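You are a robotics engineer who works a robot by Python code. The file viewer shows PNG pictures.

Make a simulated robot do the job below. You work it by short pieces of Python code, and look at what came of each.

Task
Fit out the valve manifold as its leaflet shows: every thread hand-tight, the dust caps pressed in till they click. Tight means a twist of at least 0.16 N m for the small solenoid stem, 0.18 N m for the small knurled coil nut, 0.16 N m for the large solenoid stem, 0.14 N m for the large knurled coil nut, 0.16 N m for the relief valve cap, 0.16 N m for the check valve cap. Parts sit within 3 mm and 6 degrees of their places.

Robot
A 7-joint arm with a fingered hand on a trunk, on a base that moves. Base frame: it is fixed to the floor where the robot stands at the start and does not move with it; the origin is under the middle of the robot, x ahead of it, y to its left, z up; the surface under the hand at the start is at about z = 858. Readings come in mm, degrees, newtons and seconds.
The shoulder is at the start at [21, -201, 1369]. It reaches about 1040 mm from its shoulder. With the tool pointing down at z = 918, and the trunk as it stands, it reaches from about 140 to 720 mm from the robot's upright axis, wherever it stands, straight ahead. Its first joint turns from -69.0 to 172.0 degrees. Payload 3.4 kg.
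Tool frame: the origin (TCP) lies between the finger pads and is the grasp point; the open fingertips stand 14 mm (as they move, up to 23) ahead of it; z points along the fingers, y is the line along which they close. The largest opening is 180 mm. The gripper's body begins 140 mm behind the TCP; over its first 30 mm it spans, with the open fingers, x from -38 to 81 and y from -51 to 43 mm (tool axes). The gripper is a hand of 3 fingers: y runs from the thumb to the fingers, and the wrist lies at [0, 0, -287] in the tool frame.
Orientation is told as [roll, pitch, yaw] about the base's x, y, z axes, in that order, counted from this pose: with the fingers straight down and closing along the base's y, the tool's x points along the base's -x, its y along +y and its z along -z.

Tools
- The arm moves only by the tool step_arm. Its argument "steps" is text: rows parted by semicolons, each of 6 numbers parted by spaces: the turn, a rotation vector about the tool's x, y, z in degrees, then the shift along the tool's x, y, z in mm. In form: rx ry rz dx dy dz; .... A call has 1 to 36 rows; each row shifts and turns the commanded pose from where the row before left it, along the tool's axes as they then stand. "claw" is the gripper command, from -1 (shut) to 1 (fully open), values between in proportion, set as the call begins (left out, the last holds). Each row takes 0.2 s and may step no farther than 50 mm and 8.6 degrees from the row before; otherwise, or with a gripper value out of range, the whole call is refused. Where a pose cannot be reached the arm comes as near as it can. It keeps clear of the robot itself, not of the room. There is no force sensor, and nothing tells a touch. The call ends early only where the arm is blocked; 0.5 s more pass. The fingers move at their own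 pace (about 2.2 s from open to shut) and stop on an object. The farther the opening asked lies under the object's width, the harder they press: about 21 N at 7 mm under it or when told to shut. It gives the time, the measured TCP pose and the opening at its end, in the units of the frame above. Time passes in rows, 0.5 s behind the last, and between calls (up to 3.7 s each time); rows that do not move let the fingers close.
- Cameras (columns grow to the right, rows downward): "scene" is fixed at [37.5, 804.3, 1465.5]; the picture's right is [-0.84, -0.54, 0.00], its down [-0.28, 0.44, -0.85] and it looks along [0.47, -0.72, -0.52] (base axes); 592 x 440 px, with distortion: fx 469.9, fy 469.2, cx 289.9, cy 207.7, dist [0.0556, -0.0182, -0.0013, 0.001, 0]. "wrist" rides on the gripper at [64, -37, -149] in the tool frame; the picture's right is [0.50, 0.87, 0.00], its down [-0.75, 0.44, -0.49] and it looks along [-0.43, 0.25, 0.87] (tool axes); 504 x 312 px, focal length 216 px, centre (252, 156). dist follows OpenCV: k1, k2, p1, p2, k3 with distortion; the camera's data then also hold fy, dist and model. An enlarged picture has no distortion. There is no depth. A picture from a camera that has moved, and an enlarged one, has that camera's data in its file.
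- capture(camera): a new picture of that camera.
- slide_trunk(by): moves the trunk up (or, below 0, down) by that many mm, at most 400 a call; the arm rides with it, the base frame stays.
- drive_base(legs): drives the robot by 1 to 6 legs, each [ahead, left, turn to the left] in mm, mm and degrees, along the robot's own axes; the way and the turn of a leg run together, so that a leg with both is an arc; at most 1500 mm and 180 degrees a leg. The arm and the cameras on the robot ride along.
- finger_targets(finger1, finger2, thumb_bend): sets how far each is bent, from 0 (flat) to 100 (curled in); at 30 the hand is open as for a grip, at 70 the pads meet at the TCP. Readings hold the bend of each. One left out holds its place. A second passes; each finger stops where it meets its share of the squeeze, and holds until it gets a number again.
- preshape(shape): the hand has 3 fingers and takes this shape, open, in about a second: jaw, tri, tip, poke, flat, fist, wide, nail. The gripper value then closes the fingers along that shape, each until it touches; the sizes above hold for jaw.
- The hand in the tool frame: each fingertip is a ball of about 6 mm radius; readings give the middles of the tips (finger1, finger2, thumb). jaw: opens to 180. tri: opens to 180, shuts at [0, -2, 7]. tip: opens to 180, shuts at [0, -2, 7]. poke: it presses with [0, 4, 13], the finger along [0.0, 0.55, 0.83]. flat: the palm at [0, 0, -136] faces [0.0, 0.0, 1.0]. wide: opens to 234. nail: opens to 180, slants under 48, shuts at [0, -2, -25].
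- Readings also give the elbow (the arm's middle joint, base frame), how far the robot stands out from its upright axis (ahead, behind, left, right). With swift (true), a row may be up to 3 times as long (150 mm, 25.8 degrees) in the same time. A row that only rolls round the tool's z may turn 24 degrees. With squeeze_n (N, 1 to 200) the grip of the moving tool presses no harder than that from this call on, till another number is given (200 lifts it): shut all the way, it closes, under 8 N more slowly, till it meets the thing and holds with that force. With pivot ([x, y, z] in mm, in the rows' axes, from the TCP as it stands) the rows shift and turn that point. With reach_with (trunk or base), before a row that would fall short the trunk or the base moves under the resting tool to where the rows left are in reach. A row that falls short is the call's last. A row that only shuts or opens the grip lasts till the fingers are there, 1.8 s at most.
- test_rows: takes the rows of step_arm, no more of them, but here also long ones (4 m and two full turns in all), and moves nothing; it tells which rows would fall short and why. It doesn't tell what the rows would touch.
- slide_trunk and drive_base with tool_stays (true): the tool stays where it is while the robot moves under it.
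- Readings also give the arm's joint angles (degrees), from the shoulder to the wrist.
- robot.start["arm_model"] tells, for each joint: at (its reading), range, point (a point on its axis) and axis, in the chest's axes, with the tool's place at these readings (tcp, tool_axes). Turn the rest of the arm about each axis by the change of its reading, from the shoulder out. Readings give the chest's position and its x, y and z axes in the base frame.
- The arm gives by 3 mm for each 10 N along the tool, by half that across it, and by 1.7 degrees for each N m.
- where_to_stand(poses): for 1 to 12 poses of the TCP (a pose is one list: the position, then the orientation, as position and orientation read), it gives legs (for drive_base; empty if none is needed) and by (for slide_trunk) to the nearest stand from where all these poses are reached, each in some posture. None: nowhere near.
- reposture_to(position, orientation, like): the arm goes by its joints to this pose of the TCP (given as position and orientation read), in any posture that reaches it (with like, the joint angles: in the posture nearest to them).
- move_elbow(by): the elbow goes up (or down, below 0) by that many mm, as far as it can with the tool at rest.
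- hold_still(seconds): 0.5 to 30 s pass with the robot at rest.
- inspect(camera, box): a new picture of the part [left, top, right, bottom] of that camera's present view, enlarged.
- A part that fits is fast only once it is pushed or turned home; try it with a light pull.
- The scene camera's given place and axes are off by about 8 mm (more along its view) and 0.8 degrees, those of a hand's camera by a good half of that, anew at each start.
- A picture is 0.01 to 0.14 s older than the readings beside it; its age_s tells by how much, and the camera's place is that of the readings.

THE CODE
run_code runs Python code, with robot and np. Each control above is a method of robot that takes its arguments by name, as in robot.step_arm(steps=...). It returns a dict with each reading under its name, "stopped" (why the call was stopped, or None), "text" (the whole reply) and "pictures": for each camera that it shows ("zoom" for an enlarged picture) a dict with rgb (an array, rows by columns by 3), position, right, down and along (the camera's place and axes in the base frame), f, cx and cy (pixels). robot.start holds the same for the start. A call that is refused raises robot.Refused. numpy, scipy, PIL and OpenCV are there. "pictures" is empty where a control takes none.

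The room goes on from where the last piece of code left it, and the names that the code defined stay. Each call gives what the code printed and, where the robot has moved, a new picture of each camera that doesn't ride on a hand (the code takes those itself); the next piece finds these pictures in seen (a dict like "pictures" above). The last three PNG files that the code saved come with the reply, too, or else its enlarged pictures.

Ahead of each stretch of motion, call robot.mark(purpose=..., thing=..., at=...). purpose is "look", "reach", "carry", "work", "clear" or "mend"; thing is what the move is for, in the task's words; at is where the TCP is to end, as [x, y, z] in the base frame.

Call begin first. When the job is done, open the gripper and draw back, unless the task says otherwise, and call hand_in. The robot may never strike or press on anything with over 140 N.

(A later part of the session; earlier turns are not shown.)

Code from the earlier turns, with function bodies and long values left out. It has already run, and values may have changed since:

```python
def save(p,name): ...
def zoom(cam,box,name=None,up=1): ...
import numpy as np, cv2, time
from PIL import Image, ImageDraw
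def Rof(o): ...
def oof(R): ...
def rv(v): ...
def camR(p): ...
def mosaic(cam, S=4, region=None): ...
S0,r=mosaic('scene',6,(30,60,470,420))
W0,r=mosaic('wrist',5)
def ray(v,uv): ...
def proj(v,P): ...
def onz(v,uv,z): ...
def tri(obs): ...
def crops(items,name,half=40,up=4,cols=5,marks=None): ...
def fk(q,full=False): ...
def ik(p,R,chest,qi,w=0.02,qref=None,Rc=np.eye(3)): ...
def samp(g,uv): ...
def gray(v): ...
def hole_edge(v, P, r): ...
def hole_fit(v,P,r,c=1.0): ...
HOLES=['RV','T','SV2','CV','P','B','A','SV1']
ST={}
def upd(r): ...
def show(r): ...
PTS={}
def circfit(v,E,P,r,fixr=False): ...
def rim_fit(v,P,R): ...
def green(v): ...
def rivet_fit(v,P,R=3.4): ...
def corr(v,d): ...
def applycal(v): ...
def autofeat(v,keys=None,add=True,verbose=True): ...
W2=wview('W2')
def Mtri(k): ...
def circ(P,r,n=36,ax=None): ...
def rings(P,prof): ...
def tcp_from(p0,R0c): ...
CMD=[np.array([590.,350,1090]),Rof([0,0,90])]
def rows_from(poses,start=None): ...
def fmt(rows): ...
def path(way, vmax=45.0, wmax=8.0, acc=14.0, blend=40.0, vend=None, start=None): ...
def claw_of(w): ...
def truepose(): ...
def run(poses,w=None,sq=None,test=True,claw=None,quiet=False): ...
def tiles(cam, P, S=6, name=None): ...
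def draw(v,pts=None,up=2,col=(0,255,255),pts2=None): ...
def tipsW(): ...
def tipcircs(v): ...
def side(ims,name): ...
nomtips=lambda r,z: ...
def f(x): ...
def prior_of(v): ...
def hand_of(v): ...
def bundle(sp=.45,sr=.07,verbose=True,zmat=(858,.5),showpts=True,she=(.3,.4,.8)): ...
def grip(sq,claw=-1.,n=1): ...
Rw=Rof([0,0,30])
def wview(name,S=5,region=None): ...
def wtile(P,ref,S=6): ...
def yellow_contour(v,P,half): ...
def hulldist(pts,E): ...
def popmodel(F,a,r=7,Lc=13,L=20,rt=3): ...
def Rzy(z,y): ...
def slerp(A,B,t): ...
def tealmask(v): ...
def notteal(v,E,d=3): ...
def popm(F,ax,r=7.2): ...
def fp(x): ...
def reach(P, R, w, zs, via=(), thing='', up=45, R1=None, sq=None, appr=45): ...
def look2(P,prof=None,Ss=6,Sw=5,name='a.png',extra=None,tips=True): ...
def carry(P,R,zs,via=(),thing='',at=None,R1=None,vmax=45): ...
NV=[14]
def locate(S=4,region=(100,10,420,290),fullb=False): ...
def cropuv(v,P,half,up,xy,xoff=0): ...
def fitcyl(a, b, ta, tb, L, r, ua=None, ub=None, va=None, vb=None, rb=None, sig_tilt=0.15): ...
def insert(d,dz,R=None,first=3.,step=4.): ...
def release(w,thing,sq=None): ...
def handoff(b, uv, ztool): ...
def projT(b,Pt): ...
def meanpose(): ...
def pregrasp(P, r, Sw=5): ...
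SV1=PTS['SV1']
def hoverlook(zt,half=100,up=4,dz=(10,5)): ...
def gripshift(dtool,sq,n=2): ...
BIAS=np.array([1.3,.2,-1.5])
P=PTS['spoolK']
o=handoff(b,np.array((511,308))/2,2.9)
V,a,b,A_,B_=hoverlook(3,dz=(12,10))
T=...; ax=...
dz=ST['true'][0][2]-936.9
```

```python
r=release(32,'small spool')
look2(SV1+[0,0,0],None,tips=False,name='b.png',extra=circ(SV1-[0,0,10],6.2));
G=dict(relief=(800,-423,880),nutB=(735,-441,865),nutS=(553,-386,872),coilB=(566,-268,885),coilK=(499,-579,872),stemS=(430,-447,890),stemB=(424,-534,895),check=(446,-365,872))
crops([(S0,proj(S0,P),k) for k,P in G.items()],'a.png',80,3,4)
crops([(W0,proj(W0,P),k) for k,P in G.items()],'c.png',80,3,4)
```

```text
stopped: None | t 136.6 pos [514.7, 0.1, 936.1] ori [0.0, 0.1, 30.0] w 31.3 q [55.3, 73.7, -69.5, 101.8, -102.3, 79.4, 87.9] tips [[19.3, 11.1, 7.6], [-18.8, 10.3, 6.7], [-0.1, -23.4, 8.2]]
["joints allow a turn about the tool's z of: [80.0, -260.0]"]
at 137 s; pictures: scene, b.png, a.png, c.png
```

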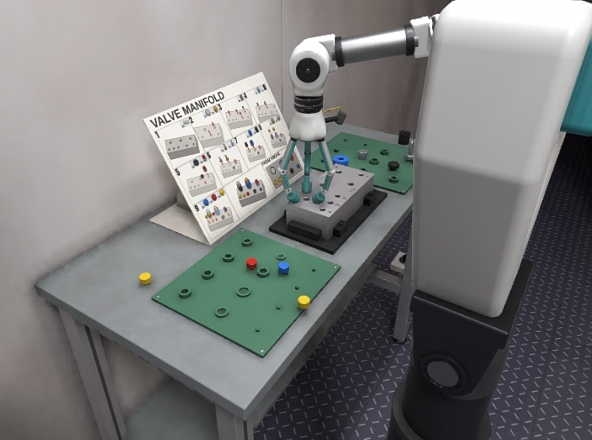

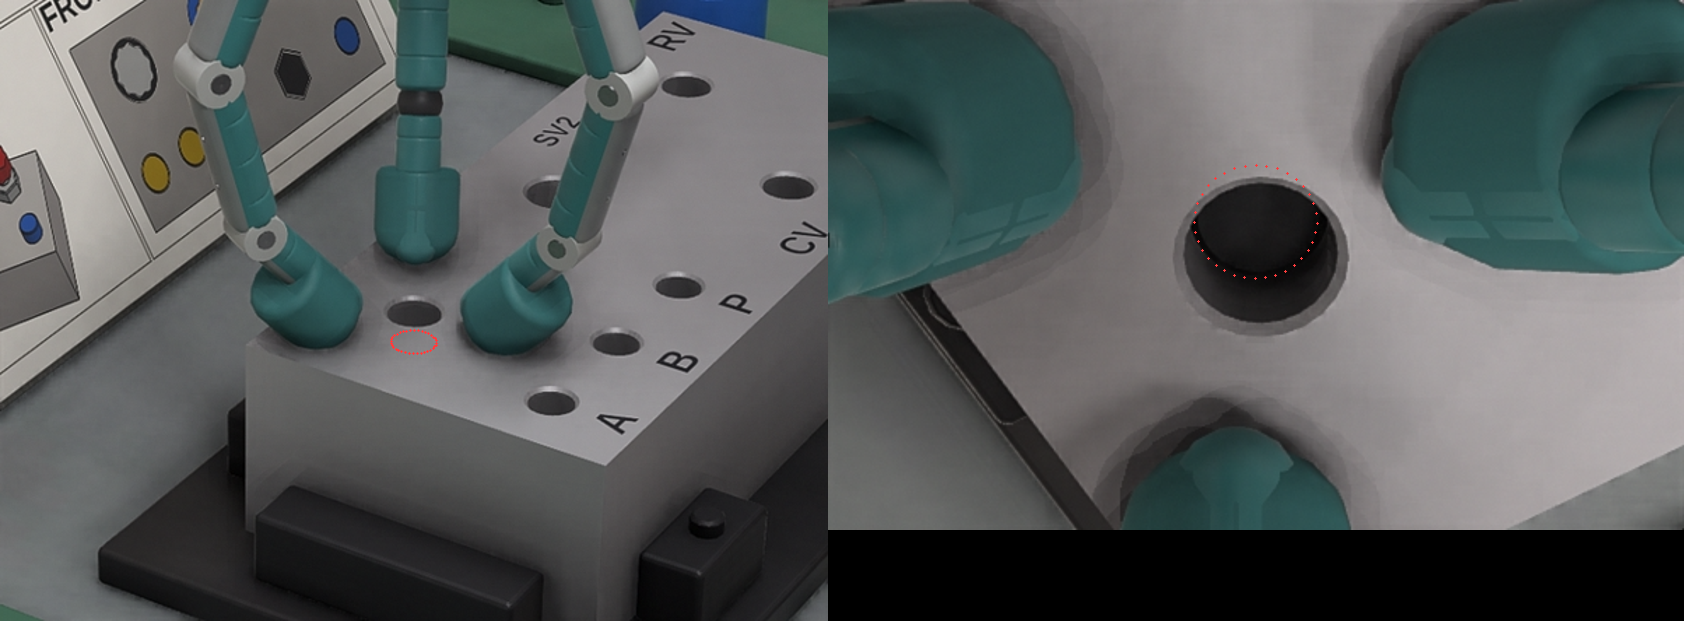

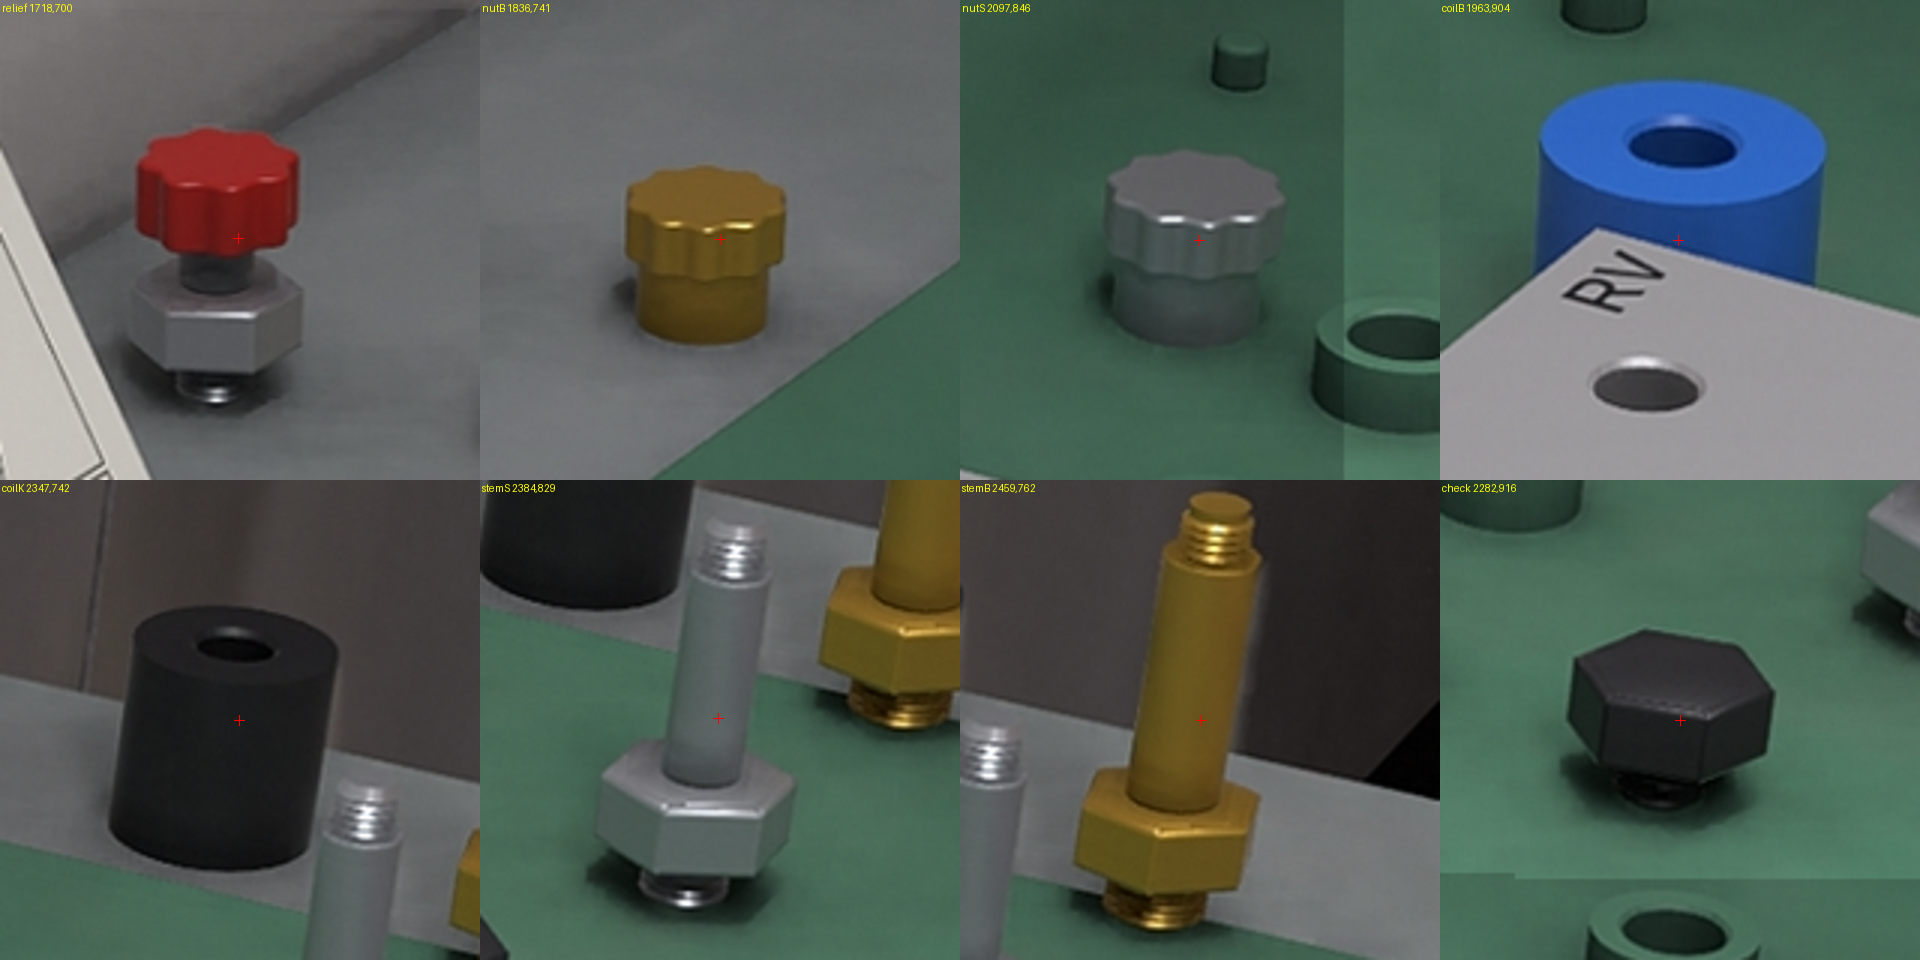

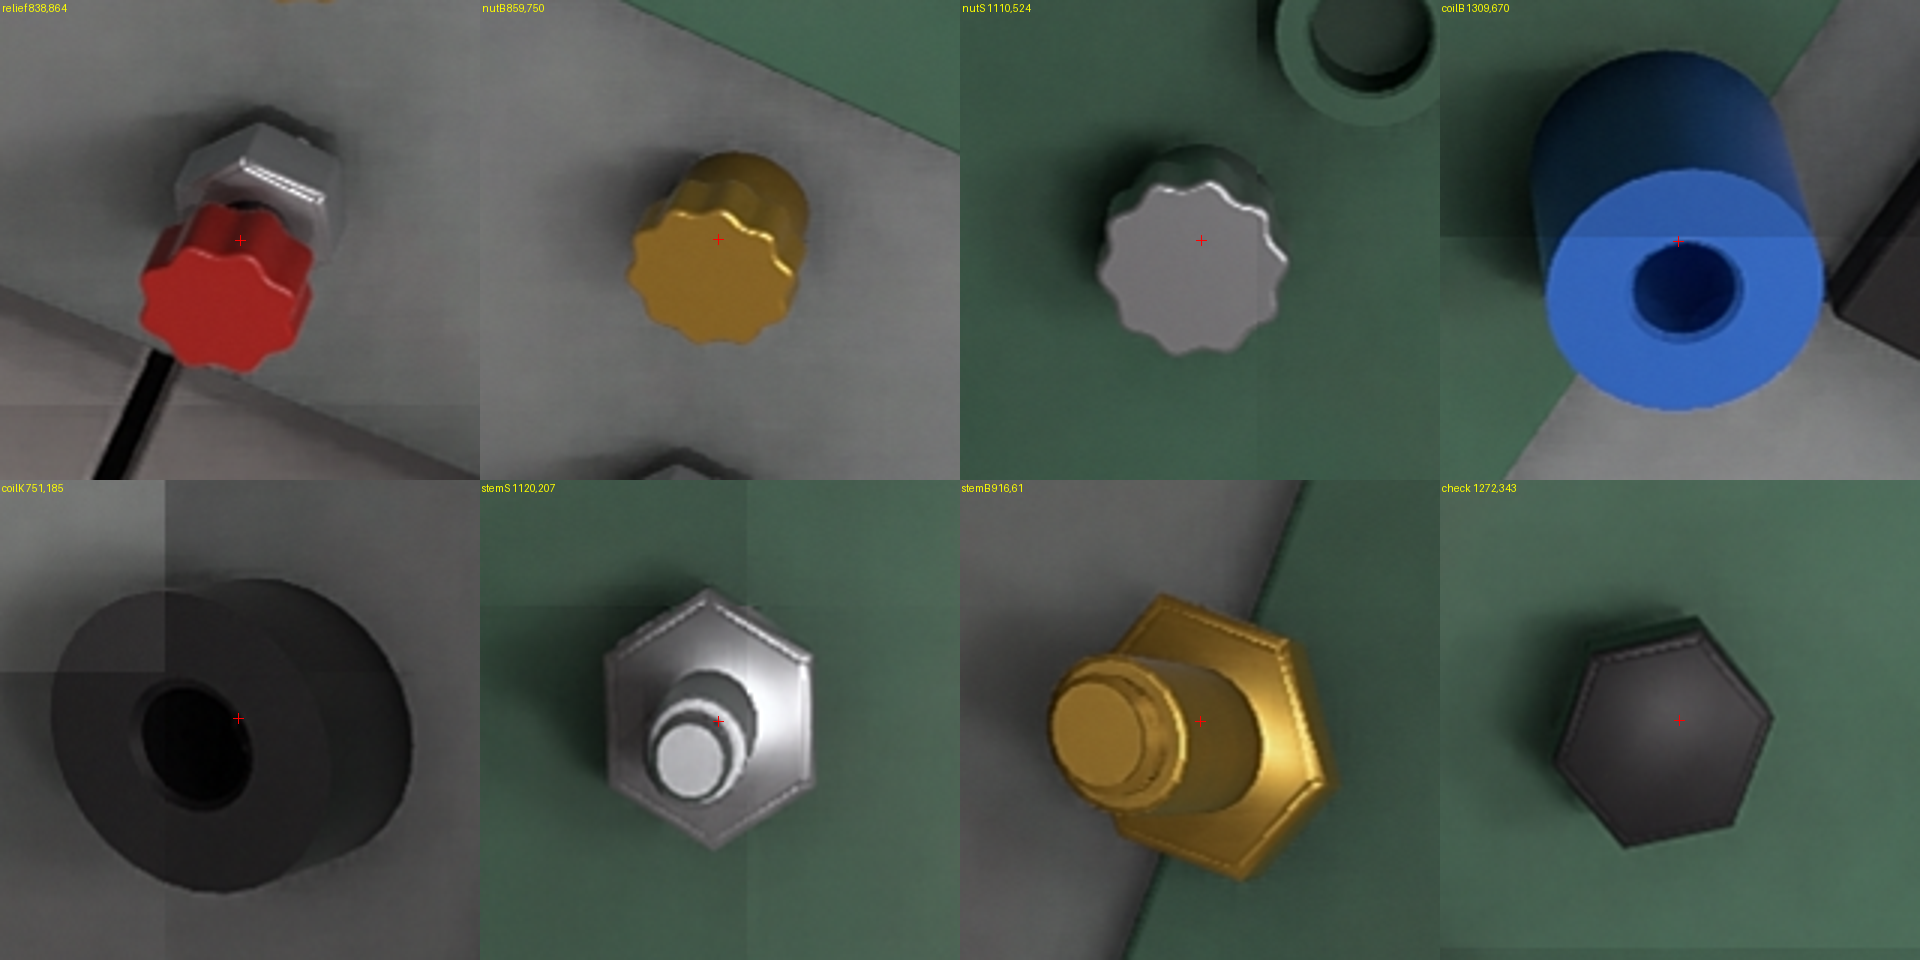

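```python
M2=dict(relief=((1790.7,752.7),(913.3,968.3)),nutB=((1911.3,807),(936.7,843)),nutS=((2175.7,908.3),(1187.7,613.3)),coilB=((2044,951.3),(1391,766.3)),coilK=((2425.7,797),(814.3,272.3)),stemS=((2469.7,844.3),(1190,300.7)),stemB=((2546,770.3),(961.7,145.7)),check=((2360,979.3),(1347,430)))
TOP={}
for k,(u1,u2) in M2.items():
    TOP[k],e=tri([(S0,u1),(W0,u2)]); print(k,TOP[k],np.round(e,2))
def hexinfo(k,org,tile,pts,z):
    Q=np.array([onz(W0,np.array(org)+(np.array(p)-tile)/3,z) for p in pts]); d=Q[:,:2]-TOP[k][:2]
    print(k,'corner r',np.linalg.norm(d,axis=1),'az',np.degrees(np.arctan2(d[:,1],d[:,0])),np.degrees(np.arctan2(d[:,1],d[:,0]))%60)
hexinfo('check',(1272,343),(1440,480),[(1699,632),(1772,717),(1733,825),(1626,848),(1556,765),(1595,657)],TOP['check'][2]-.5)
hexinfo('stemS',(1120,207),(480,480),[(709,592),(810,658),(814,783),(714,848),(610,785),(608,657)],879)
hexinfo('stemB',(916,61),(960,480),[(1162,597),(1286,642),(1325,785),(1243,878)],879)
hexinfo('relief',(838,864),(0,0),[(243,162),(322,200)],871)
# heights along each axis from the scene view: front edge rows -> z
def zfront(k,org,tile,xy,r):
    uv=np.array(org)+(np.array(xy)-tile)/3; d=ray(S0,uv); c=TOP[k][:2]-S0['position'][:2]; dist=np.linalg.norm(c)-r
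    return S0['position'][2]+d[2]*dist/np.linalg.norm(d[:2])
def width(k,px): return px/3/S0['f']*((TOP[k]-S0['position'])@S0['R'][:,2])*np.cos(np.arctan(abs(proj(S0,TOP[k])[0]-S0['cx'])/S0['f']))
print('relief knob d',width('relief',163),'neck',width('relief',74),'thread',width('relief',78),[round(zfront('relief',(1718,700),(0,0),xy,r),1) for xy,r in (((215,254),13),((215,292),6),((210,316),13),((210,372),13),((213,405),6))])
print('nutB d',width('nutB',160),width('nutB',131),[round(zfront('nutB',(1836,741),(480,0),xy,r),1) for xy,r in (((705,278),13),((703,343),11))])
print('nutS d',width('nutS',180),width('nutS',147),[round(zfront('nutS',(2097,846),(960,0),xy,r),1) for xy,r in (((1190,277),14),((1187,344),11.5))])
print('coilB d',width('coilB',287),width('coilB',108),'coilK',width('coilK',205),width('coilK',77),zfront('coilK',(2347,742),(0,480),(212,870),17))
print('stemS',width('stemS',79),width('stemS',62),width('stemS',90),[round(zfront('stemS',(2384,829),(480,480),xy,r),1) for xy,r in (((731,586),6),((702,785),6),((700,815),14),((697,876),14),((683,908),6.5))])
print('stemB',width('stemB',97),width('stemB',72),width('stemB',104),[round(zfront('stemB',(2459,762),(960,480),xy,r),1) for xy,r in (((1210,575),8),((1173,811),8),((1160,832),16),((1152,894),16),((1153,930),8))])
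print('check',width('check',90),[round(zfront('check',(2282,916),(1440,480),xy,r),1) for xy,r in (((1655,775),14),((1657,810),6.5))])
```

```text
relief [ 802.8  -420.08  895.8 ] [0.08 0.08]
nutB [ 737.18 -438.9   873.25] [0.01 0.01]
nutS [ 554.43 -386.13  881.13] [0.18 0.18]
coilB [ 566.36 -268.5   901.4 ] [0.28 0.28]
coilK [ 501.73 -579.89  885.42] [0.22 0.22]
stemS [ 432.1  -447.94  923.1 ] [0.03 0.03]
stemB [ 427.37 -536.37  932.39] [0.01 0.01]
check [ 448.48 -366.5   879.52] [0.2 0.2]
check corner r [15.43 15.41 15.51 15.66 15.59 15.33] az [-165.75  132.85   71.75   11.85  -47.91 -108.42] [14.25 12.85 11.75 11.85 12.09 11.58]
stemS corner r [15.71 15.64 15.62 15.39 15.5  15.38] az [-151.37  150.5    92.39   30.81  -30.8   -91.29] [28.63 30.5  32.39 30.81 29.2  28.71]
stemB corner r [15.34 15.8  16.   15.78] az [-139.18  161.09  101.82   43.44] [40.82 41.09 41.82 43.44]
relief corner r [15.19 13.53] az [-144.72  148.15] [35.28 28.15]
relief knob d 29.45493525617487 neck 13.37217919605485 thread 14.094999693138893 [np.float64(882.7), np.float64(872.5), np.float64(870.7), np.float64(859.8), np.float64(850.3)]
nutB d 28.76216683647585 23.549024097364597 [np.float64(863.3), np.float64(849.8)]
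nutS d 29.3654631809538 23.981794931112272 [np.float64(871.4), np.float64(858.1)]
coilB d 44.11294554729823 16.599993446370068 coilK 35.49118104327861 13.33083385528026 849.4275692325225
stemS 12.306072121417758 9.65793001934052 14.019575834526558 [np.float64(915.2), np.float64(880.1), np.float64(878.4), np.float64(867.6), np.float64(858.1)]
stemB 15.621253315864694 11.595157100435646 16.748560256184824 [np.float64(923.0), np.float64(880.2), np.float64(879.5), np.float64(868.1), np.float64(858.0)]
check 13.8598174416412 [np.float64(867.8), np.float64(858.1)]
at 137 s; pictures: none, as the robot has not moved
```

```python
hp=meanpose()+[1,.3,-.8]; a=tiles('scene',hp+[0,0,75],4); print(hp)
draw(a,None,2).save('a.png')
a2=tiles('scene',hp+[0,0,230],2.5); draw(a2,np.array([hp+[0,0,287],hp+[0,0,140]]),2).save('b.png')
# wall seam: scene (846,200..340)/3 px-> big; W0 seam
def planeof(v,u1,u2): n=np.cross(ray(v,u1),ray(v,u2)); n/=np.linalg.norm(n); return n,n@v['position']
n1,d1=planeof(S0,(1692,400),(1692,670)); n2,d2=planeof(W0,np.array((535,593))/.6,np.array((383,930))/.6)
for z in (900,1100,1300): print('seam',np.linalg.solve(np.array([n1,n2,[0,0,1]]),[d1,d2,z]))
print('table back corner',onz(W0,np.array((335,508))/.6,849.6),onz(W2,np.array((247,201))/.6,849.6))
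sc=robot.start['pictures']['scene']; Sx=dict(S0); Sx.update(f=469.9,cx=289.9,cy=207.7)
print('machine',onz(Sx,(494,297),0),onz(Sx,(420,273),0),onz(Sx,(463,253),130),onz(Sx,(503,182),200))
```

```text
[514.76  -0.31 935.48]
seam [ 869.55 -422.92  900.  ]
seam [ 868.88 -423.36 1100.  ]
seam [ 868.21 -423.8  1300.  ]
table back corner [ 863.17 -619.47  849.6 ] [847.05 473.21 849.6 ]
machine [  138.45 -1063.84     0.  ] [  480.56 -1039.55     0.  ] [  324.42 -1131.43   130.  ] [  312.67 -1825.38   200.  ]
at 137 s; pictures: a.png, b.png
```

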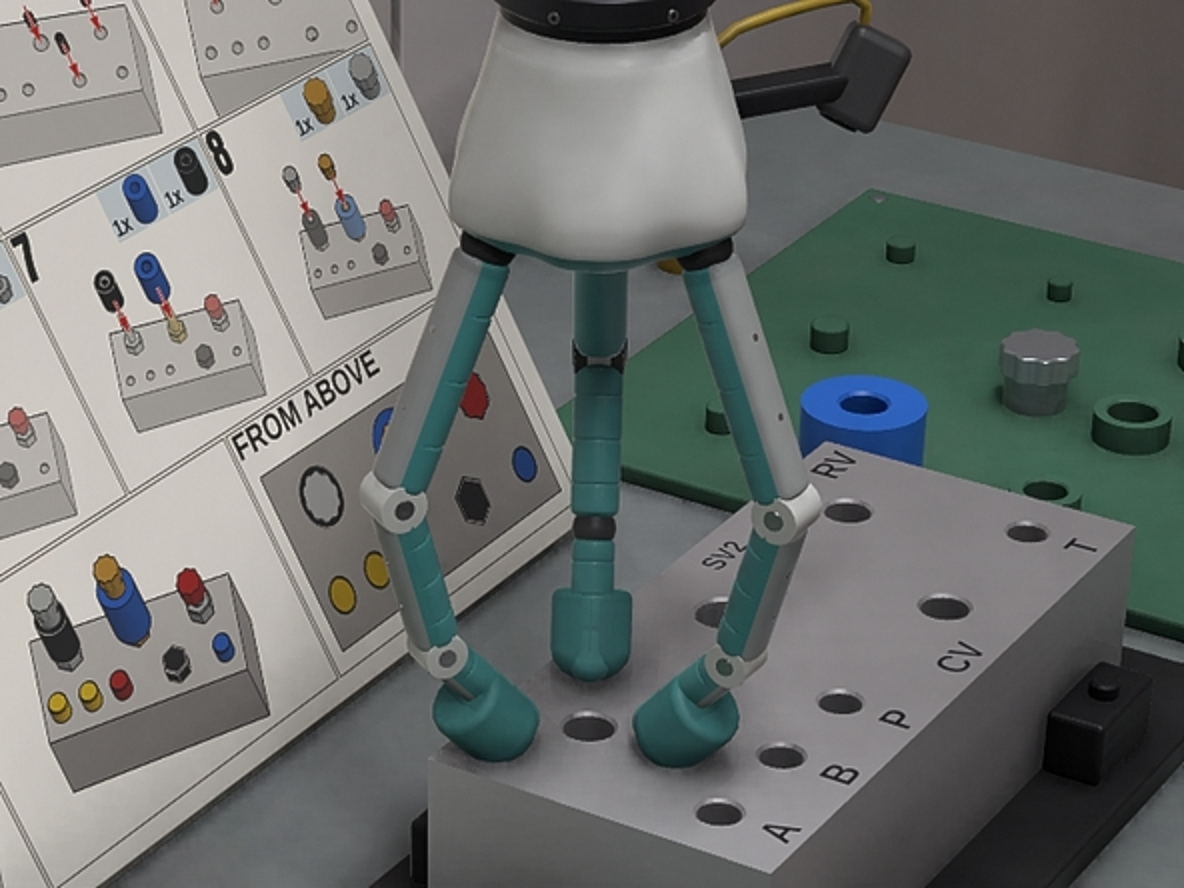

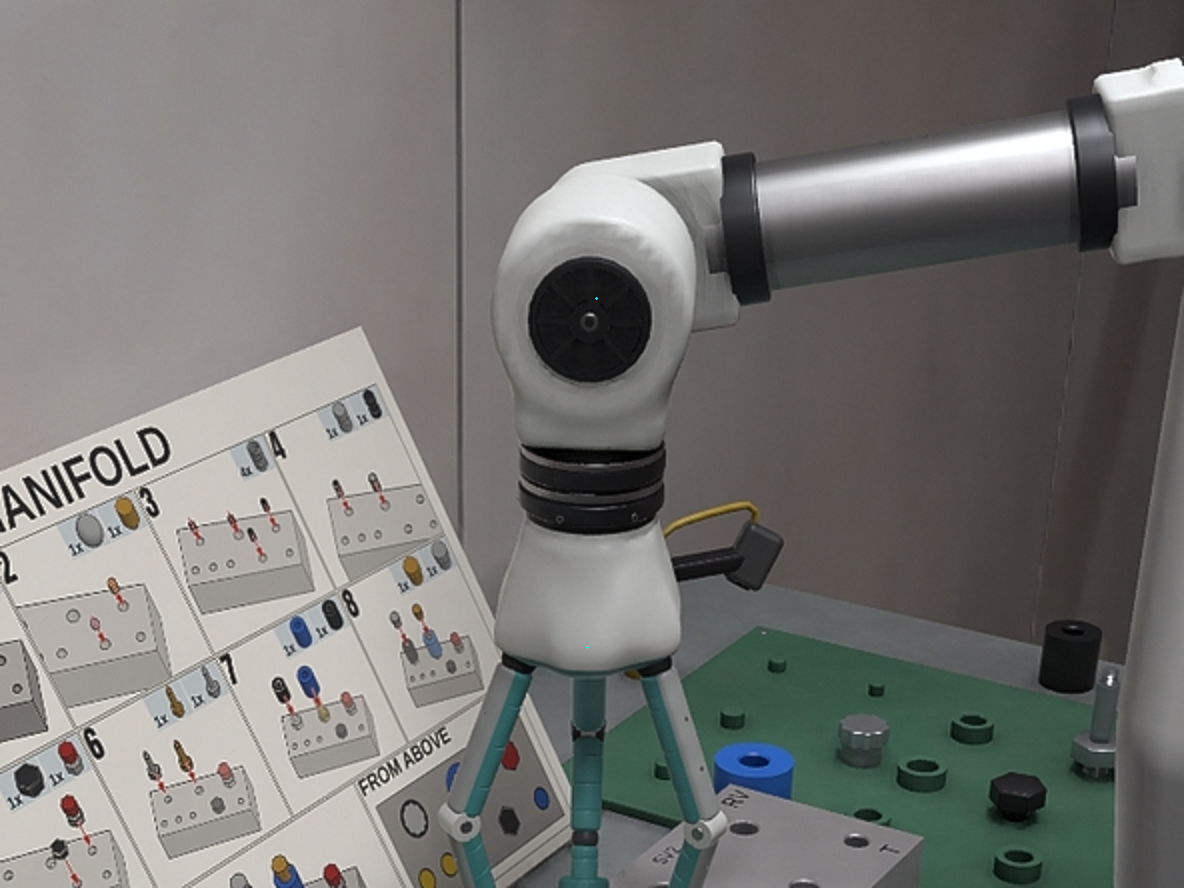

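```python
for nm,uv,off in (('mid',(773,521),7.5),('dist',(724,666),7),('base',(712,250),0)):
    d=ray(a,np.array(uv)/2); Q=a['position']+d*(hp[1]+off-a['position'][1])/d[1]; print(nm,'r',hp[0]-Q[0],'z',Q[2]-hp[2])
print(ST['joint angles'],ST['elbow'],ST['chest position'])
def chest_at(x,y): return np.array([x+3,y-3,1368.])
tg=dict(check=(448,-366,881),relief=(803,-420,896),reliefup=(803,-420,1010),nutB=(737,-439,876),coilK=(502,-580,880),stemB=(427,-536,881),SV1=(512.5,1,935),SV1up=(512.5,1,1060),CV=(460,-120,935),RV=(515,-159,950))
for bx,by in ((130,-40),(130,40),(140,80)):
    print(bx,by)
    for k,p in tg.items():
        q,e=ik(p,Rof([0,0,30]),chest_at(bx,by),np.array([55,74,-69,100,-102,79,88.])); print('  ',k,np.round(q),round(e,1),np.round(fk(q,1)[2][3]+chest_at(bx,by)))
```

```text
mid r 61.22060512816125 z 72.16892689171982
dist r 48.25218378452303 z 23.318867691556306
base r 34.87885010205764 z 140.9393362352438
[55.3, 73.7, -69.5, 101.8, -102.3, 79.4, 87.9] [221.3, -186.8, 1302.1] [83.5, 368.6, 1369.4]
130 -40
   check [  47.   80.  -76.  118. -111.   68.  102.] 0.0 [ 228. -610. 1309.]
   relief [  67.   37.  -69.   37. -106.   80.   58.] 0.0 [ 454. -445. 1255.]
   reliefup [  74.   42.  -67.   47. -107.   91.   62.] 0.0 [ 449. -470. 1300.]
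   nutB [  60.   49.  -69.   56. -104.   78.   65.] 0.0 [ 396. -507. 1246.]
   coilK [ 47.  87. -76.  88. -91.  61.  61.] 0.0 [ 193. -619. 1342.]
   stemB [ 45.  95. -81. 104. -95.  54.  71.] 0.0 [ 151. -622. 1378.]
   SV1 [  60.   22.  -77.  105. -117.   97.  138.] 0.0 [ 473. -353. 1192.]
   SV1up [  71.   21.  -72.  108. -103.  105.  143.] 0.0 [ 505. -346. 1262.]
   CV [  56.   42.  -75.  122. -116.   95.  136.] 0.0 [ 408. -473. 1206.]
   RV [  58.   47.  -73.  116. -112.   93.  125.] 0.0 [ 399. -497. 1230.]
130 40
   check [  46.   88.  -77.  112. -104.   62.   87.] 0.0 [ 190. -539. 1344.]
   relief [  69.   36.  -68.   23. -104.   78.   44.] 0.0 [ 460. -361. 1265.]
   reliefup [  76.   43.  -66.   35. -107.   89.   50.] 0.0 [ 447. -396. 1310.]
   nutB [  61.   50.  -68.   46. -102.   77.   53.] 0.0 [ 391. -434. 1252.]
   coilK [ 46.  87. -77.  75. -83.  60.  46.] 0.0 [ 193. -539. 1341.]
   stemB [ 45.  97. -83.  92. -85.  52.  54.] 0.0 [ 143. -542. 1385.]
   SV1 [  59.   34.  -75.  111. -115.   95.  132.] 0.0 [ 441. -349. 1203.]
   SV1up [  70.   34.  -70.  115. -102.  104.  137.] 0.0 [ 471. -344. 1266.]
   CV [  54.   56.  -73.  125. -114.   89.  126.] 0.0 [ 350. -460. 1238.]
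   RV [  57.   59.  -71.  117. -109.   88.  115.] 0.0 [ 343. -471. 1258.]
140 80
   check [  45.   91.  -79.  109. -100.   58.   80.] 0.0 [ 180. -502. 1361.]
   relief [  70.   37.  -68.   17. -103.   77.   38.] 0.0 [ 470. -324. 1269.]
   reliefup [  76.   44.  -66.   32. -107.   89.   45.] 0.0 [ 451. -365. 1313.]
   nutB [  61.   52.  -68.   42. -100.   76.   48.] 0.0 [ 394. -401. 1255.]
   coilK [ 45.  87. -77.  69. -79.  60.  39.] 0.0 [ 201. -499. 1341.]
   stemB [ 44.  98. -85.  87. -80.  51.  46.] 0.0 [ 148. -502. 1388.]
   SV1 [  57.   41.  -74.  115. -114.   94.  130.] 0.0 [ 427. -346. 1211.]
   SV1up [  69.   40.  -69.  120. -100.  104.  135.] 0.0 [ 457. -343. 1270.]
   CV [  53.   64.  -73.  127. -112.   86.  122.] 0.0 [ 324. -448. 1259.]
   RV [  55.   66.  -70.  118. -108.   85.  111.] 0.0 [ 319. -455. 1275.]
at 137 s; pictures: none, as the robot has not moved
```

```python
robot.mark(purpose='reach',thing='check valve cap',at=[448.5,-366.5,883])
r=run(path([(CMD[0]+[0,0,40],Rw),(CMD[0]+[-45,0,85],Rof([0,0,72]))],blend=25),w=48)
c0=np.array(ST['robot x, y, heading']); p_before=np.array(ST['position']); print(c0)
r=upd(robot.drive_base(legs=[[50,-352,0]])); print(r['text'])
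```

```text
stopped: None | t 139.2 pos [467.9, 0.2, 1022.0] ori [0.0, -0.1, 72.1] w 47.6 q [62.8, 82.4, -68.8, 113.3, -96.0, 86.0, 48.6] tips [[27.0, 15.1, 7.8], [-26.9, 15.7, 7.0], [0.4, -30.8, 8.5]]
["joints allow a turn about the tool's z of: [120.0, -220.0]"]
  true [ 468.58    0.33 1020.67] [-0.1   0.06 72.11] true-cmd [ 0.66  1.27 -1.08] [-0.09 -0.08  0.11]
[ 81.9 373.    0.5]
clock: 142.3
position: [521.4, -357.2, 1021.9]
orientation: [0.1, -0.1, 72.1]
gripper_width: 47.6
shape: jaw
bend: [59.0, 59.0, 60.0]
fingertips: [[27.0, 15.1, 7.8], [-26.9, 15.7, 7.0], [0.4, -30.8, 8.5]]
joint angles: [62.7, 82.3, -68.8, 113.2, -95.9, 86.0, 48.5]
elbow: [231.3, -558.8, 1339.9]
trunk travel left (down, up): [-473.0, 69.0]
robot x, y, heading: [129.9, 19.2, 0.5]
stands out: [468.0, 280.0, 260.0, 659.0]
chest position: [135.0, 10.6, 1368.0]
chest axes: [[1.0, 0.0036, -0.0042], [-0.0036, 1.0, 0.0059], [0.0042, -0.0059, 1.0]]
at 142 s; pictures: scene
```

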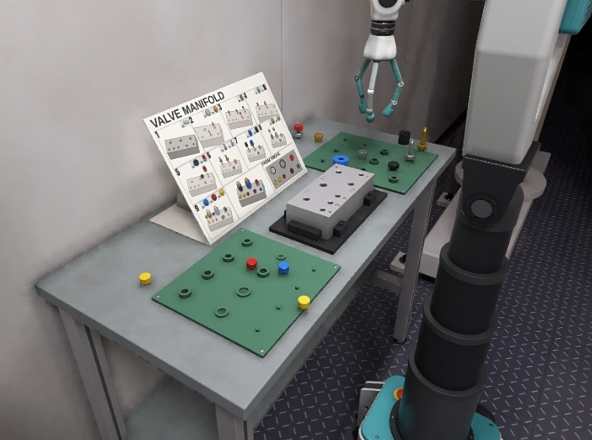

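```python
CMD[0]=np.array(ST['position']); CMD[1]=Rof([0,0,72])
V=wview('W20',5); V['cmd']=None; NV[0]=21; print(autofeat(V))
bundle(showpts=False)
hp,hR=hand_of(V); print(hp,oof(hR)); ST['true']=(hp,hR)
for k,(u1,u2) in M2.items(): TOP[k],e=tri([(S0,u1),(W0,u2)])
draw(V,np.array(list(TOP.values())),.6).save('b.png')
for k in HOLES+['r1','r2','r3','r4']: print(k,PTS[k])
print(TOP)
```

```text
RV True [-1.27  2.43] r 8.36 sd 0.08 n 72
T True [-1.06  2.7 ] r 7.25 sd 0.05 n 59
SV2 True [-1.52  2.46] r 9.89 sd 0.09 n 69
SV1 False [-1.84  2.45] r 8.40 sd 0.09 n 56
r2 False [-0.71  2.98] r 3.83 sd 0.22 n 45
r5 True [-2.09  2.31] r 3.86 sd 0.17 n 45
r4 False [-1.86 -0.01] r 3.42 sd 0.44 n 40
r6 True [-1.61  2.3 ] r 3.81 sd 0.14 n 45
['RV', 'T', 'SV2', 'r5', 'r6']
S0 rms px 0.09 max spoolK 0.21 22 
W0 rms px 0.07 max r4 0.21 14 [-0.37  0.35  0.25  0.03 -0.03  0.04]
W1 rms px 0.10 max r8 0.26 13 [-0.03 -0.59  0.43 -0.01 -0.07 -0.05]
W2 rms px 0.16 max ball 0.32 9 [-0.32  0.14 -0.21  0.02  0.04  0.02]
W3 rms px 0.20 max ball 0.28 2 [-0.3  -0.28  0.35 -0.03  0.05 -0.02]
W4 rms px 0.06 max SV2 0.12 5 [-0.36  0.33  0.26  0.03  0.    0.1 ]
W6 rms px 0.10 max T 0.17 3 [ 0.49 -0.29 -0.51 -0.06 -0.    0.08]
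W7 rms px 0.12 max SV2 0.20 3 [-0.19  0.54  0.24 -0.04 -0.03  0.1 ]
W8 rms px 0.06 max SV1 0.12 4 [ 0.01 -0.18  0.1   0.02 -0.02 -0.02]
W9 rms px 0.03 max T 0.05 3 [-0.28 -0.09 -0.29 -0.03  0.03 -0.02]
W10 rms px 0.05 max P 0.09 4 [ 0.14 -0.53 -0.14 -0.03 -0.03 -0.05]
W11 rms px 0.08 max T 0.11 2 [-0.33  0.33  0.65  0.05  0.02 -0.05]
W12 rms px 0.06 max T 0.09 2 [-0.37  0.26  0.37  0.03  0.02 -0.03]
W13 rms px 0.12 max r4 0.23 3 [ 0.16 -0.33  0.15  0.05  0.06 -0.06]
W14 rms px 0.07 max P 0.16 5 [ 0.4   0.74 -0.   -0.   -0.01  0.03]
W15 rms px 0.02 max A 0.03 4 [ 0.9  -0.25 -0.17 -0.03 -0.05 -0.01]
W16 rms px 0.04 max P 0.07 4 [-0.22 -0.32 -0.17 -0.02  0.02 -0.03]
W17 rms px 0.07 max SV2 0.13 4 [ 0.51  0.09 -0.8  -0.03 -0.02 -0.01]
W18 rms px 0.09 max SV1 0.16 5 [ 0.34  0.17 -0.64  0.01 -0.   -0.03]
W19 rms px 0.09 max r5 0.24 6 [ 0.3   0.27  0.22 -0.04  0.04 -0.01]
W20 rms px 0.05 max r6 0.09 5 [-0.14 -0.25 -0.07 -0.03  0.01  0.05]
cost 39.63447598057588 scene [ 6.66 -7.85 -1.33 -0.47 -0.25 -0.48] [0.82 0.58 0.67 0.03 0.04 0.03] 
wrist [ 0.27 -2.    3.09 -0.36 -0.06 -0.28] [0.23 0.3  0.35 0.03 0.03 0.04]
[ 521.59 -357.36 1020.69] [ 0.04 -0.02 72.12]
RV [ 514.74 -158.73  921.85]
T [ 461.06 -177.58  921.85]
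SV2 [513.54 -78.74 921.86]
CV [ 460.17 -119.59  921.86]
P [459.13 -51.58 921.87]
B [458.57 -15.59 921.87]
A [458.03  20.4  921.86]
SV1 [512.3    1.26 921.86]
r1 [ 383.53 -531.71  857.72]
r2 [ 379.45 -269.83  857.67]
r3 [ 695.31 -526.89  857.72]
r4 [ 691.35 -264.96  857.7 ]
{'relief': array([ 802.57, -419.95,  895.88]), 'nutB': array([ 736.96, -438.78,  873.35]), 'nutS': array([ 554.27, -386.08,  881.24]), 'coilB': array([ 566.19, -268.49,  901.5 ]), 'coilK': array([ 501.62, -579.76,  885.55]), 'stemS': array([ 432.  , -447.89,  923.21]), 'stemB': array([ 427.28, -536.29,  932.5 ]), 'check': array([ 448.36, -366.48,  879.63])}
at 142 s; pictures: b.png
```

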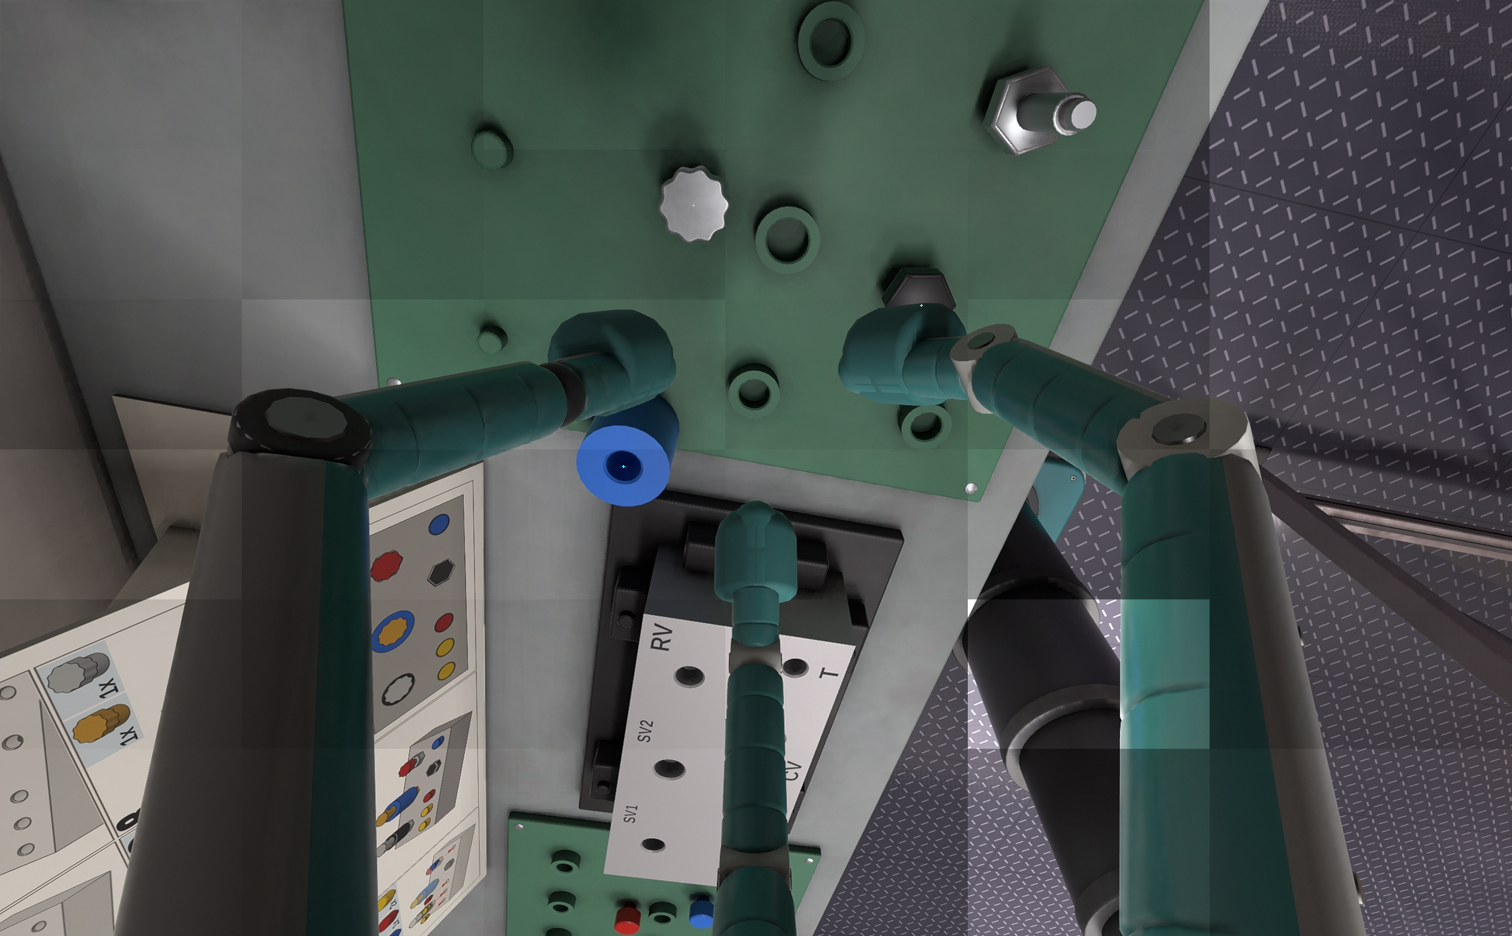

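```python
CMD[0]=hp.copy(); CMD[1]=Rof([0,0,72.1])
P=TOP['check']; Rg=Rof([0,0,132])
r=run(path([(P+[0,0,60],Rg),(P+[0,0,3.4],Rg)],blend=35,vend=5),w=42)
def hexpts(c,rc,az0,n=6):
    V_=[np.array(c)+rc*np.array([np.cos(np.radians(az0+60*i)),np.sin(np.radians(az0+60*i)),0]) for i in range(7)]
    return np.array([V_[i]+(V_[i+1]-V_[i])*t for i in range(6) for t in np.linspace(0,1,n,endpoint=False)])
def pregrasp2(P,ptsT,ptsW=None,Sw=4):
    a=tiles('scene',P,6); b=tiles('wrist',P,Sw); zt=(ST['true'][0][2]+ST['position'][2])/2-P[2]; print('top at tool z',zt)
    im=draw(b,None,2); d=ImageDraw.Draw(im)
    for q in projT(b,np.array(ptsT)+[0,0,zt])*2: d.ellipse([q[0]-1,q[1]-1,q[0]+1,q[1]+1],fill=(255,60,60))
    c=projT(b,[0,0,zt]); print('centre px',c*2,'mm/px(2x) ~%.3f'%(165/b['f']/2))
    side([im,draw(a,ptsW,1.4)],'a.png'); return a,b,zt
a,b,zt=pregrasp2(P,hexpts([0,0,0],15,0),hexpts(P,15,12))
```

```text
stopped: None | t 145.7 pos [448.3, -366.7, 882.7] ori [0.0, -0.2, 132.0] w 40.1 q [47.8, 86.1, -77.6, 115.7, -106.6, 64.8, -8.6] tips [[23.5, 14.1, 7.8], [-23.2, 12.6, 6.7], [0.2, -27.4, 7.9]]
["joints allow a turn about the tool's z of: [180.0, -160.0]"]
  true [ 448.82 -367.23  883.06] [  0.    -0.23 131.96] true-cmd [ 0.47 -0.75  0.03] [ 0.17  0.16 -0.04]
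top at tool z 3.247103778363339
centre px [509.63 306.86] mm/px(2x) ~0.096
at 146 s; pictures: scene, a.png
```

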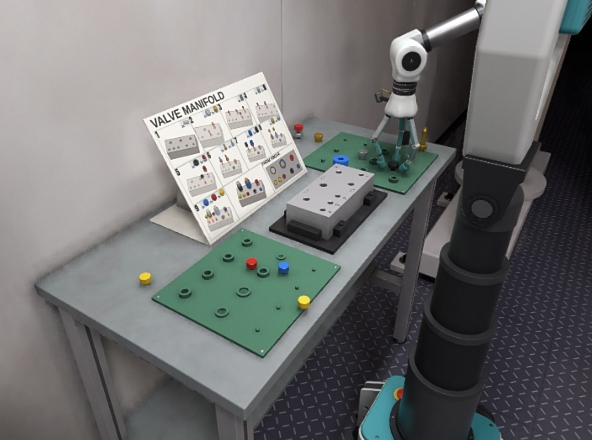

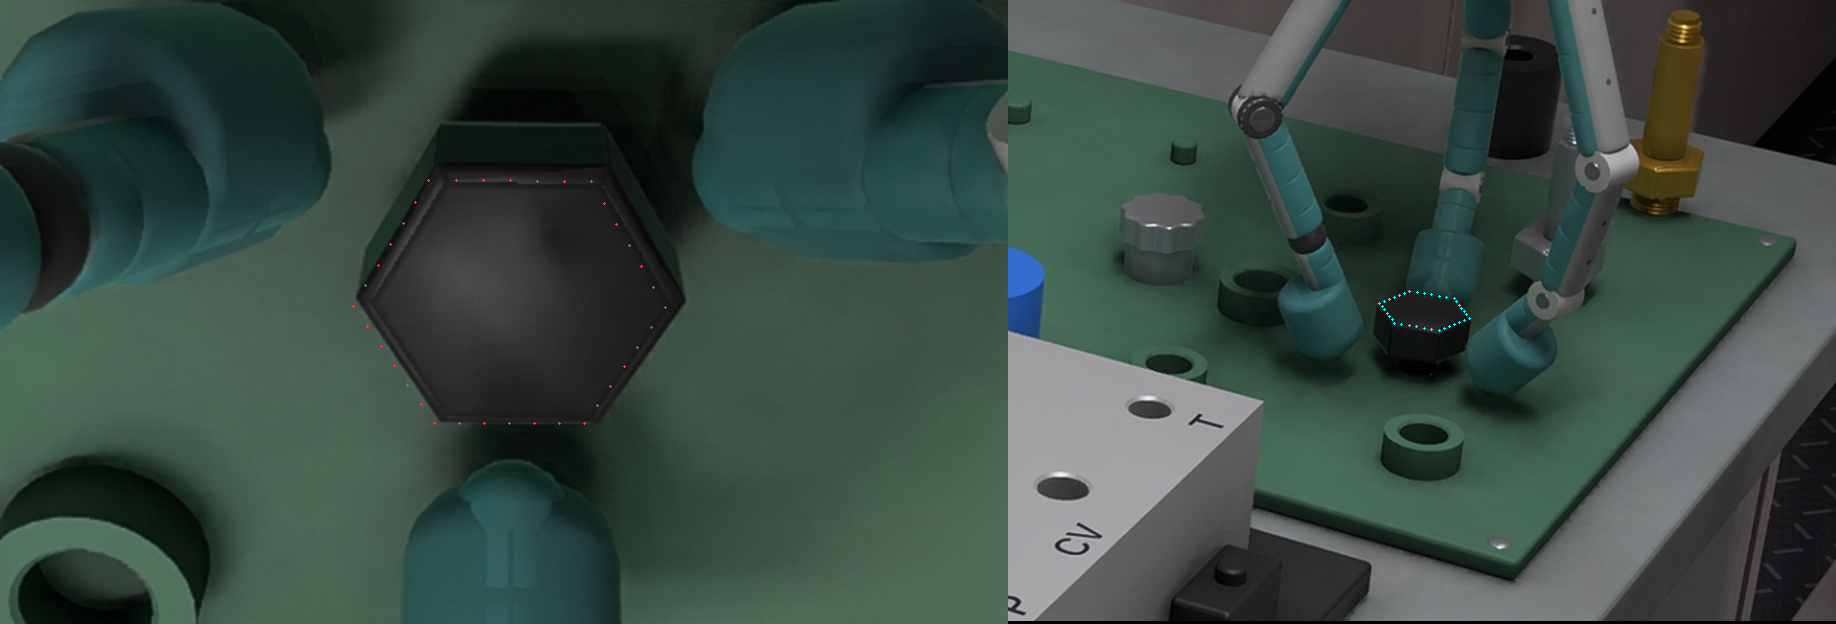

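```python
o=handoff(b,np.array((520,299))/2,zt); print(o)
r=gripshift([o[0],o[1],0],7)
a,b,zt=pregrasp2(P,hexpts([0,0,0],15,0),hexpts(P,15,12))
chest=np.array(ST['chest position']); Rc=np.array(ST['chest axes']).T
for ps_ in (270,300,315): print(ps_,ik(np.r_[PTS['CV'][:2],950],Rof([0,0,ps_]),chest,np.array(ST['joint angles'])+[0,-30,0,0,0,20,-120],Rc=Rc))
```

```text
[1.23 0.43 3.25]
stopped: None | t 146.9 pos [448.9, -367.4, 883.0] ori [0.0, -0.2, 132.0] w 23.1 q [47.8, 86.1, -77.6, 115.4, -106.5, 64.7, -8.9] tips [[14.5, 8.6, 6.6], [-15.6, 10.1, 6.4], [0.1, -17.6, 6.9]]
["joints allow a turn about the tool's z of: [180.0, -160.0]"]
top at tool z 3.1641010223139574
centre px [524.03 291.25] mm/px(2x) ~0.096
270 (array([  55.76,   52.13,  -72.75,  125.92, -112.78,   93.29, -109.83]), np.float64(0.0008206420247875338))
300 (array([  55.77,   52.13,  -72.76,  125.93, -112.78,   93.28, -139.83]), np.float64(0.0008163835718670691))
315 (array([  55.77,   52.14,  -72.77,  125.93, -112.78,   93.28, -154.83]), np.float64(0.0008142173802101036))
at 147 s; pictures: scene, a.png
```

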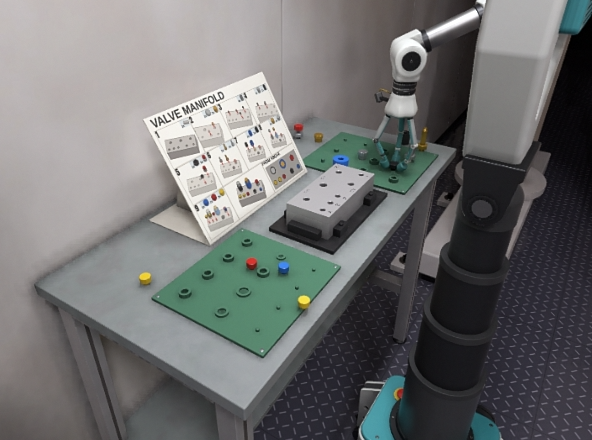

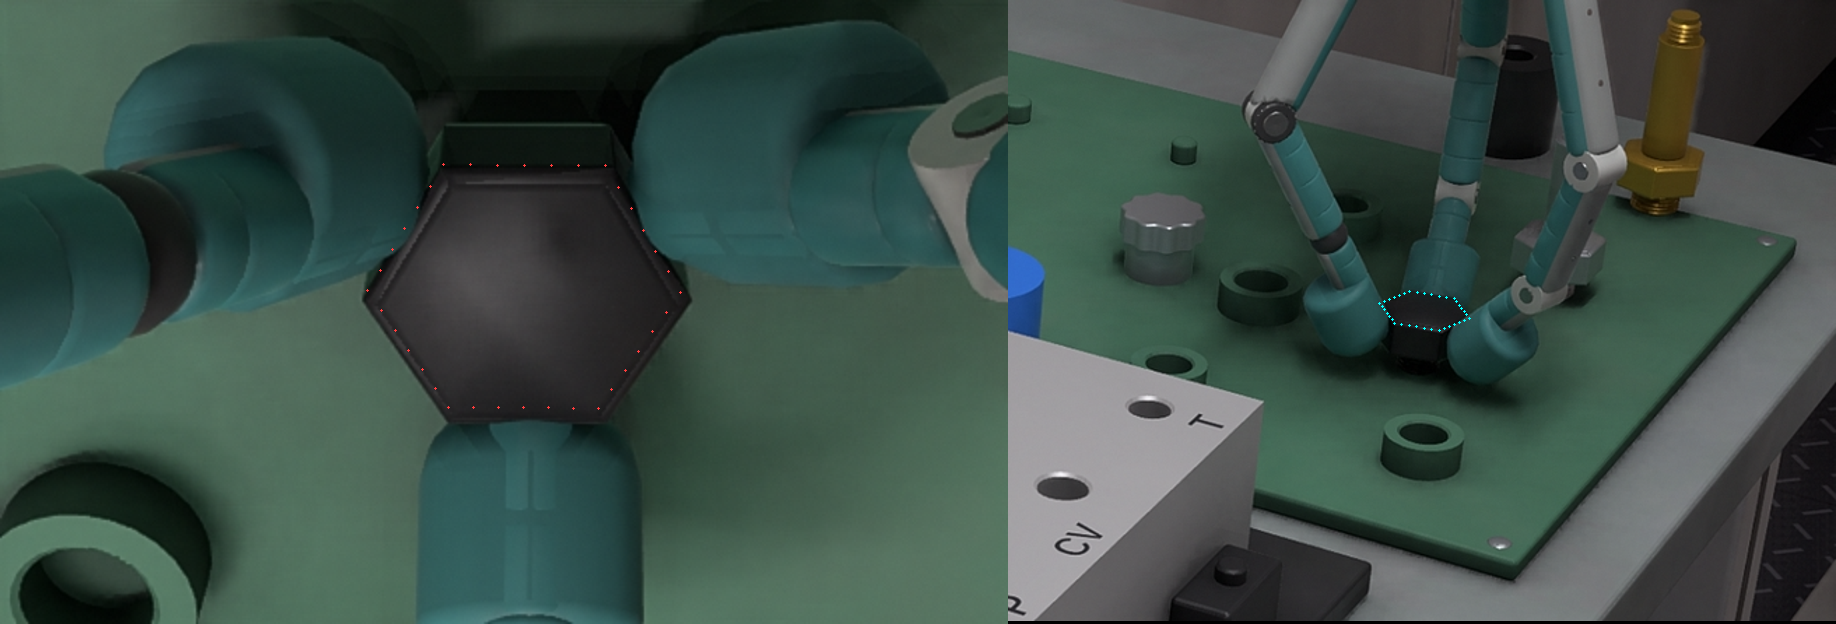

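```python
CV=PTS['CV']; Y=lambda a: Rof([0,0,a])
robot.mark(purpose='carry',thing='check valve cap',at=[float(CV[0]),float(CV[1]),943.])
r=run(path([(np.r_[CMD[0][:2],975],Y(160)),((455,-240,985),Y(232)),(np.r_[CV[:2],980],Y(302)),(np.r_[CV[:2],953],Y(310))],blend=30,vend=5,wmax=8.4),claw=-1.,sq=14)
def hoverlook(zt,half=100,up=4,dz=(10,5),Sw=6,region=(60,0,444,312)):
    V=locate(region=region); hp,hR=ST['true']; Pt=hp+hR@[0,0,zt]
    a=tiles('scene',Pt-[0,0,dz[0]],6); b=wtile(Pt-[0,0,dz[1]],V,Sw)
    crops([(a,proj(a,Pt-[0,0,dz[0]]),'s'),(b,proj(b,Pt-[0,0,dz[1]]),'w')],'a.png',half,up,2)
    oa=np.round(proj(a,Pt-[0,0,dz[0]])).astype(int)-half; ob=np.round(proj(b,Pt-[0,0,dz[1]])).astype(int)-half
    return V,a,b,(lambda xy: oa+np.array(xy,float)/up),(lambda xy: ob+(np.array(xy,float)-[2*half*up,0])/up)
V,a,b,A_,B_=hoverlook(3,dz=(12,3),Sw=4)
```

```text
stopped: None | t 152.4 pos [460.5, -119.6, 953.2] ori [-0.1, 0.2, -50.0] w 24.7 q [63.8, 52.1, -81.6, 126.2, -110.3, 89.4, -146.7] tips [[14.5, 8.6, 6.6], [-15.2, 8.7, 6.2], [-0.1, -17.0, 5.4]]
["joints allow a turn about the tool's z of: [330.0, -20.0]"]
  true [ 460.88 -120.08  952.31] [ -0.09   0.2  -50.09] true-cmd [ 0.71 -0.49 -0.69] [ 0.09  0.2  -0.09]
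W21 ['SV2', 'P', 'B', 'r4'] res 1.49 hand [ 459.53 -119.52  952.42] [ -0.12   0.21 -50.05] hand-cmd [-0.65  0.07 -0.58]
at 152 s; pictures: scene, a.png
```

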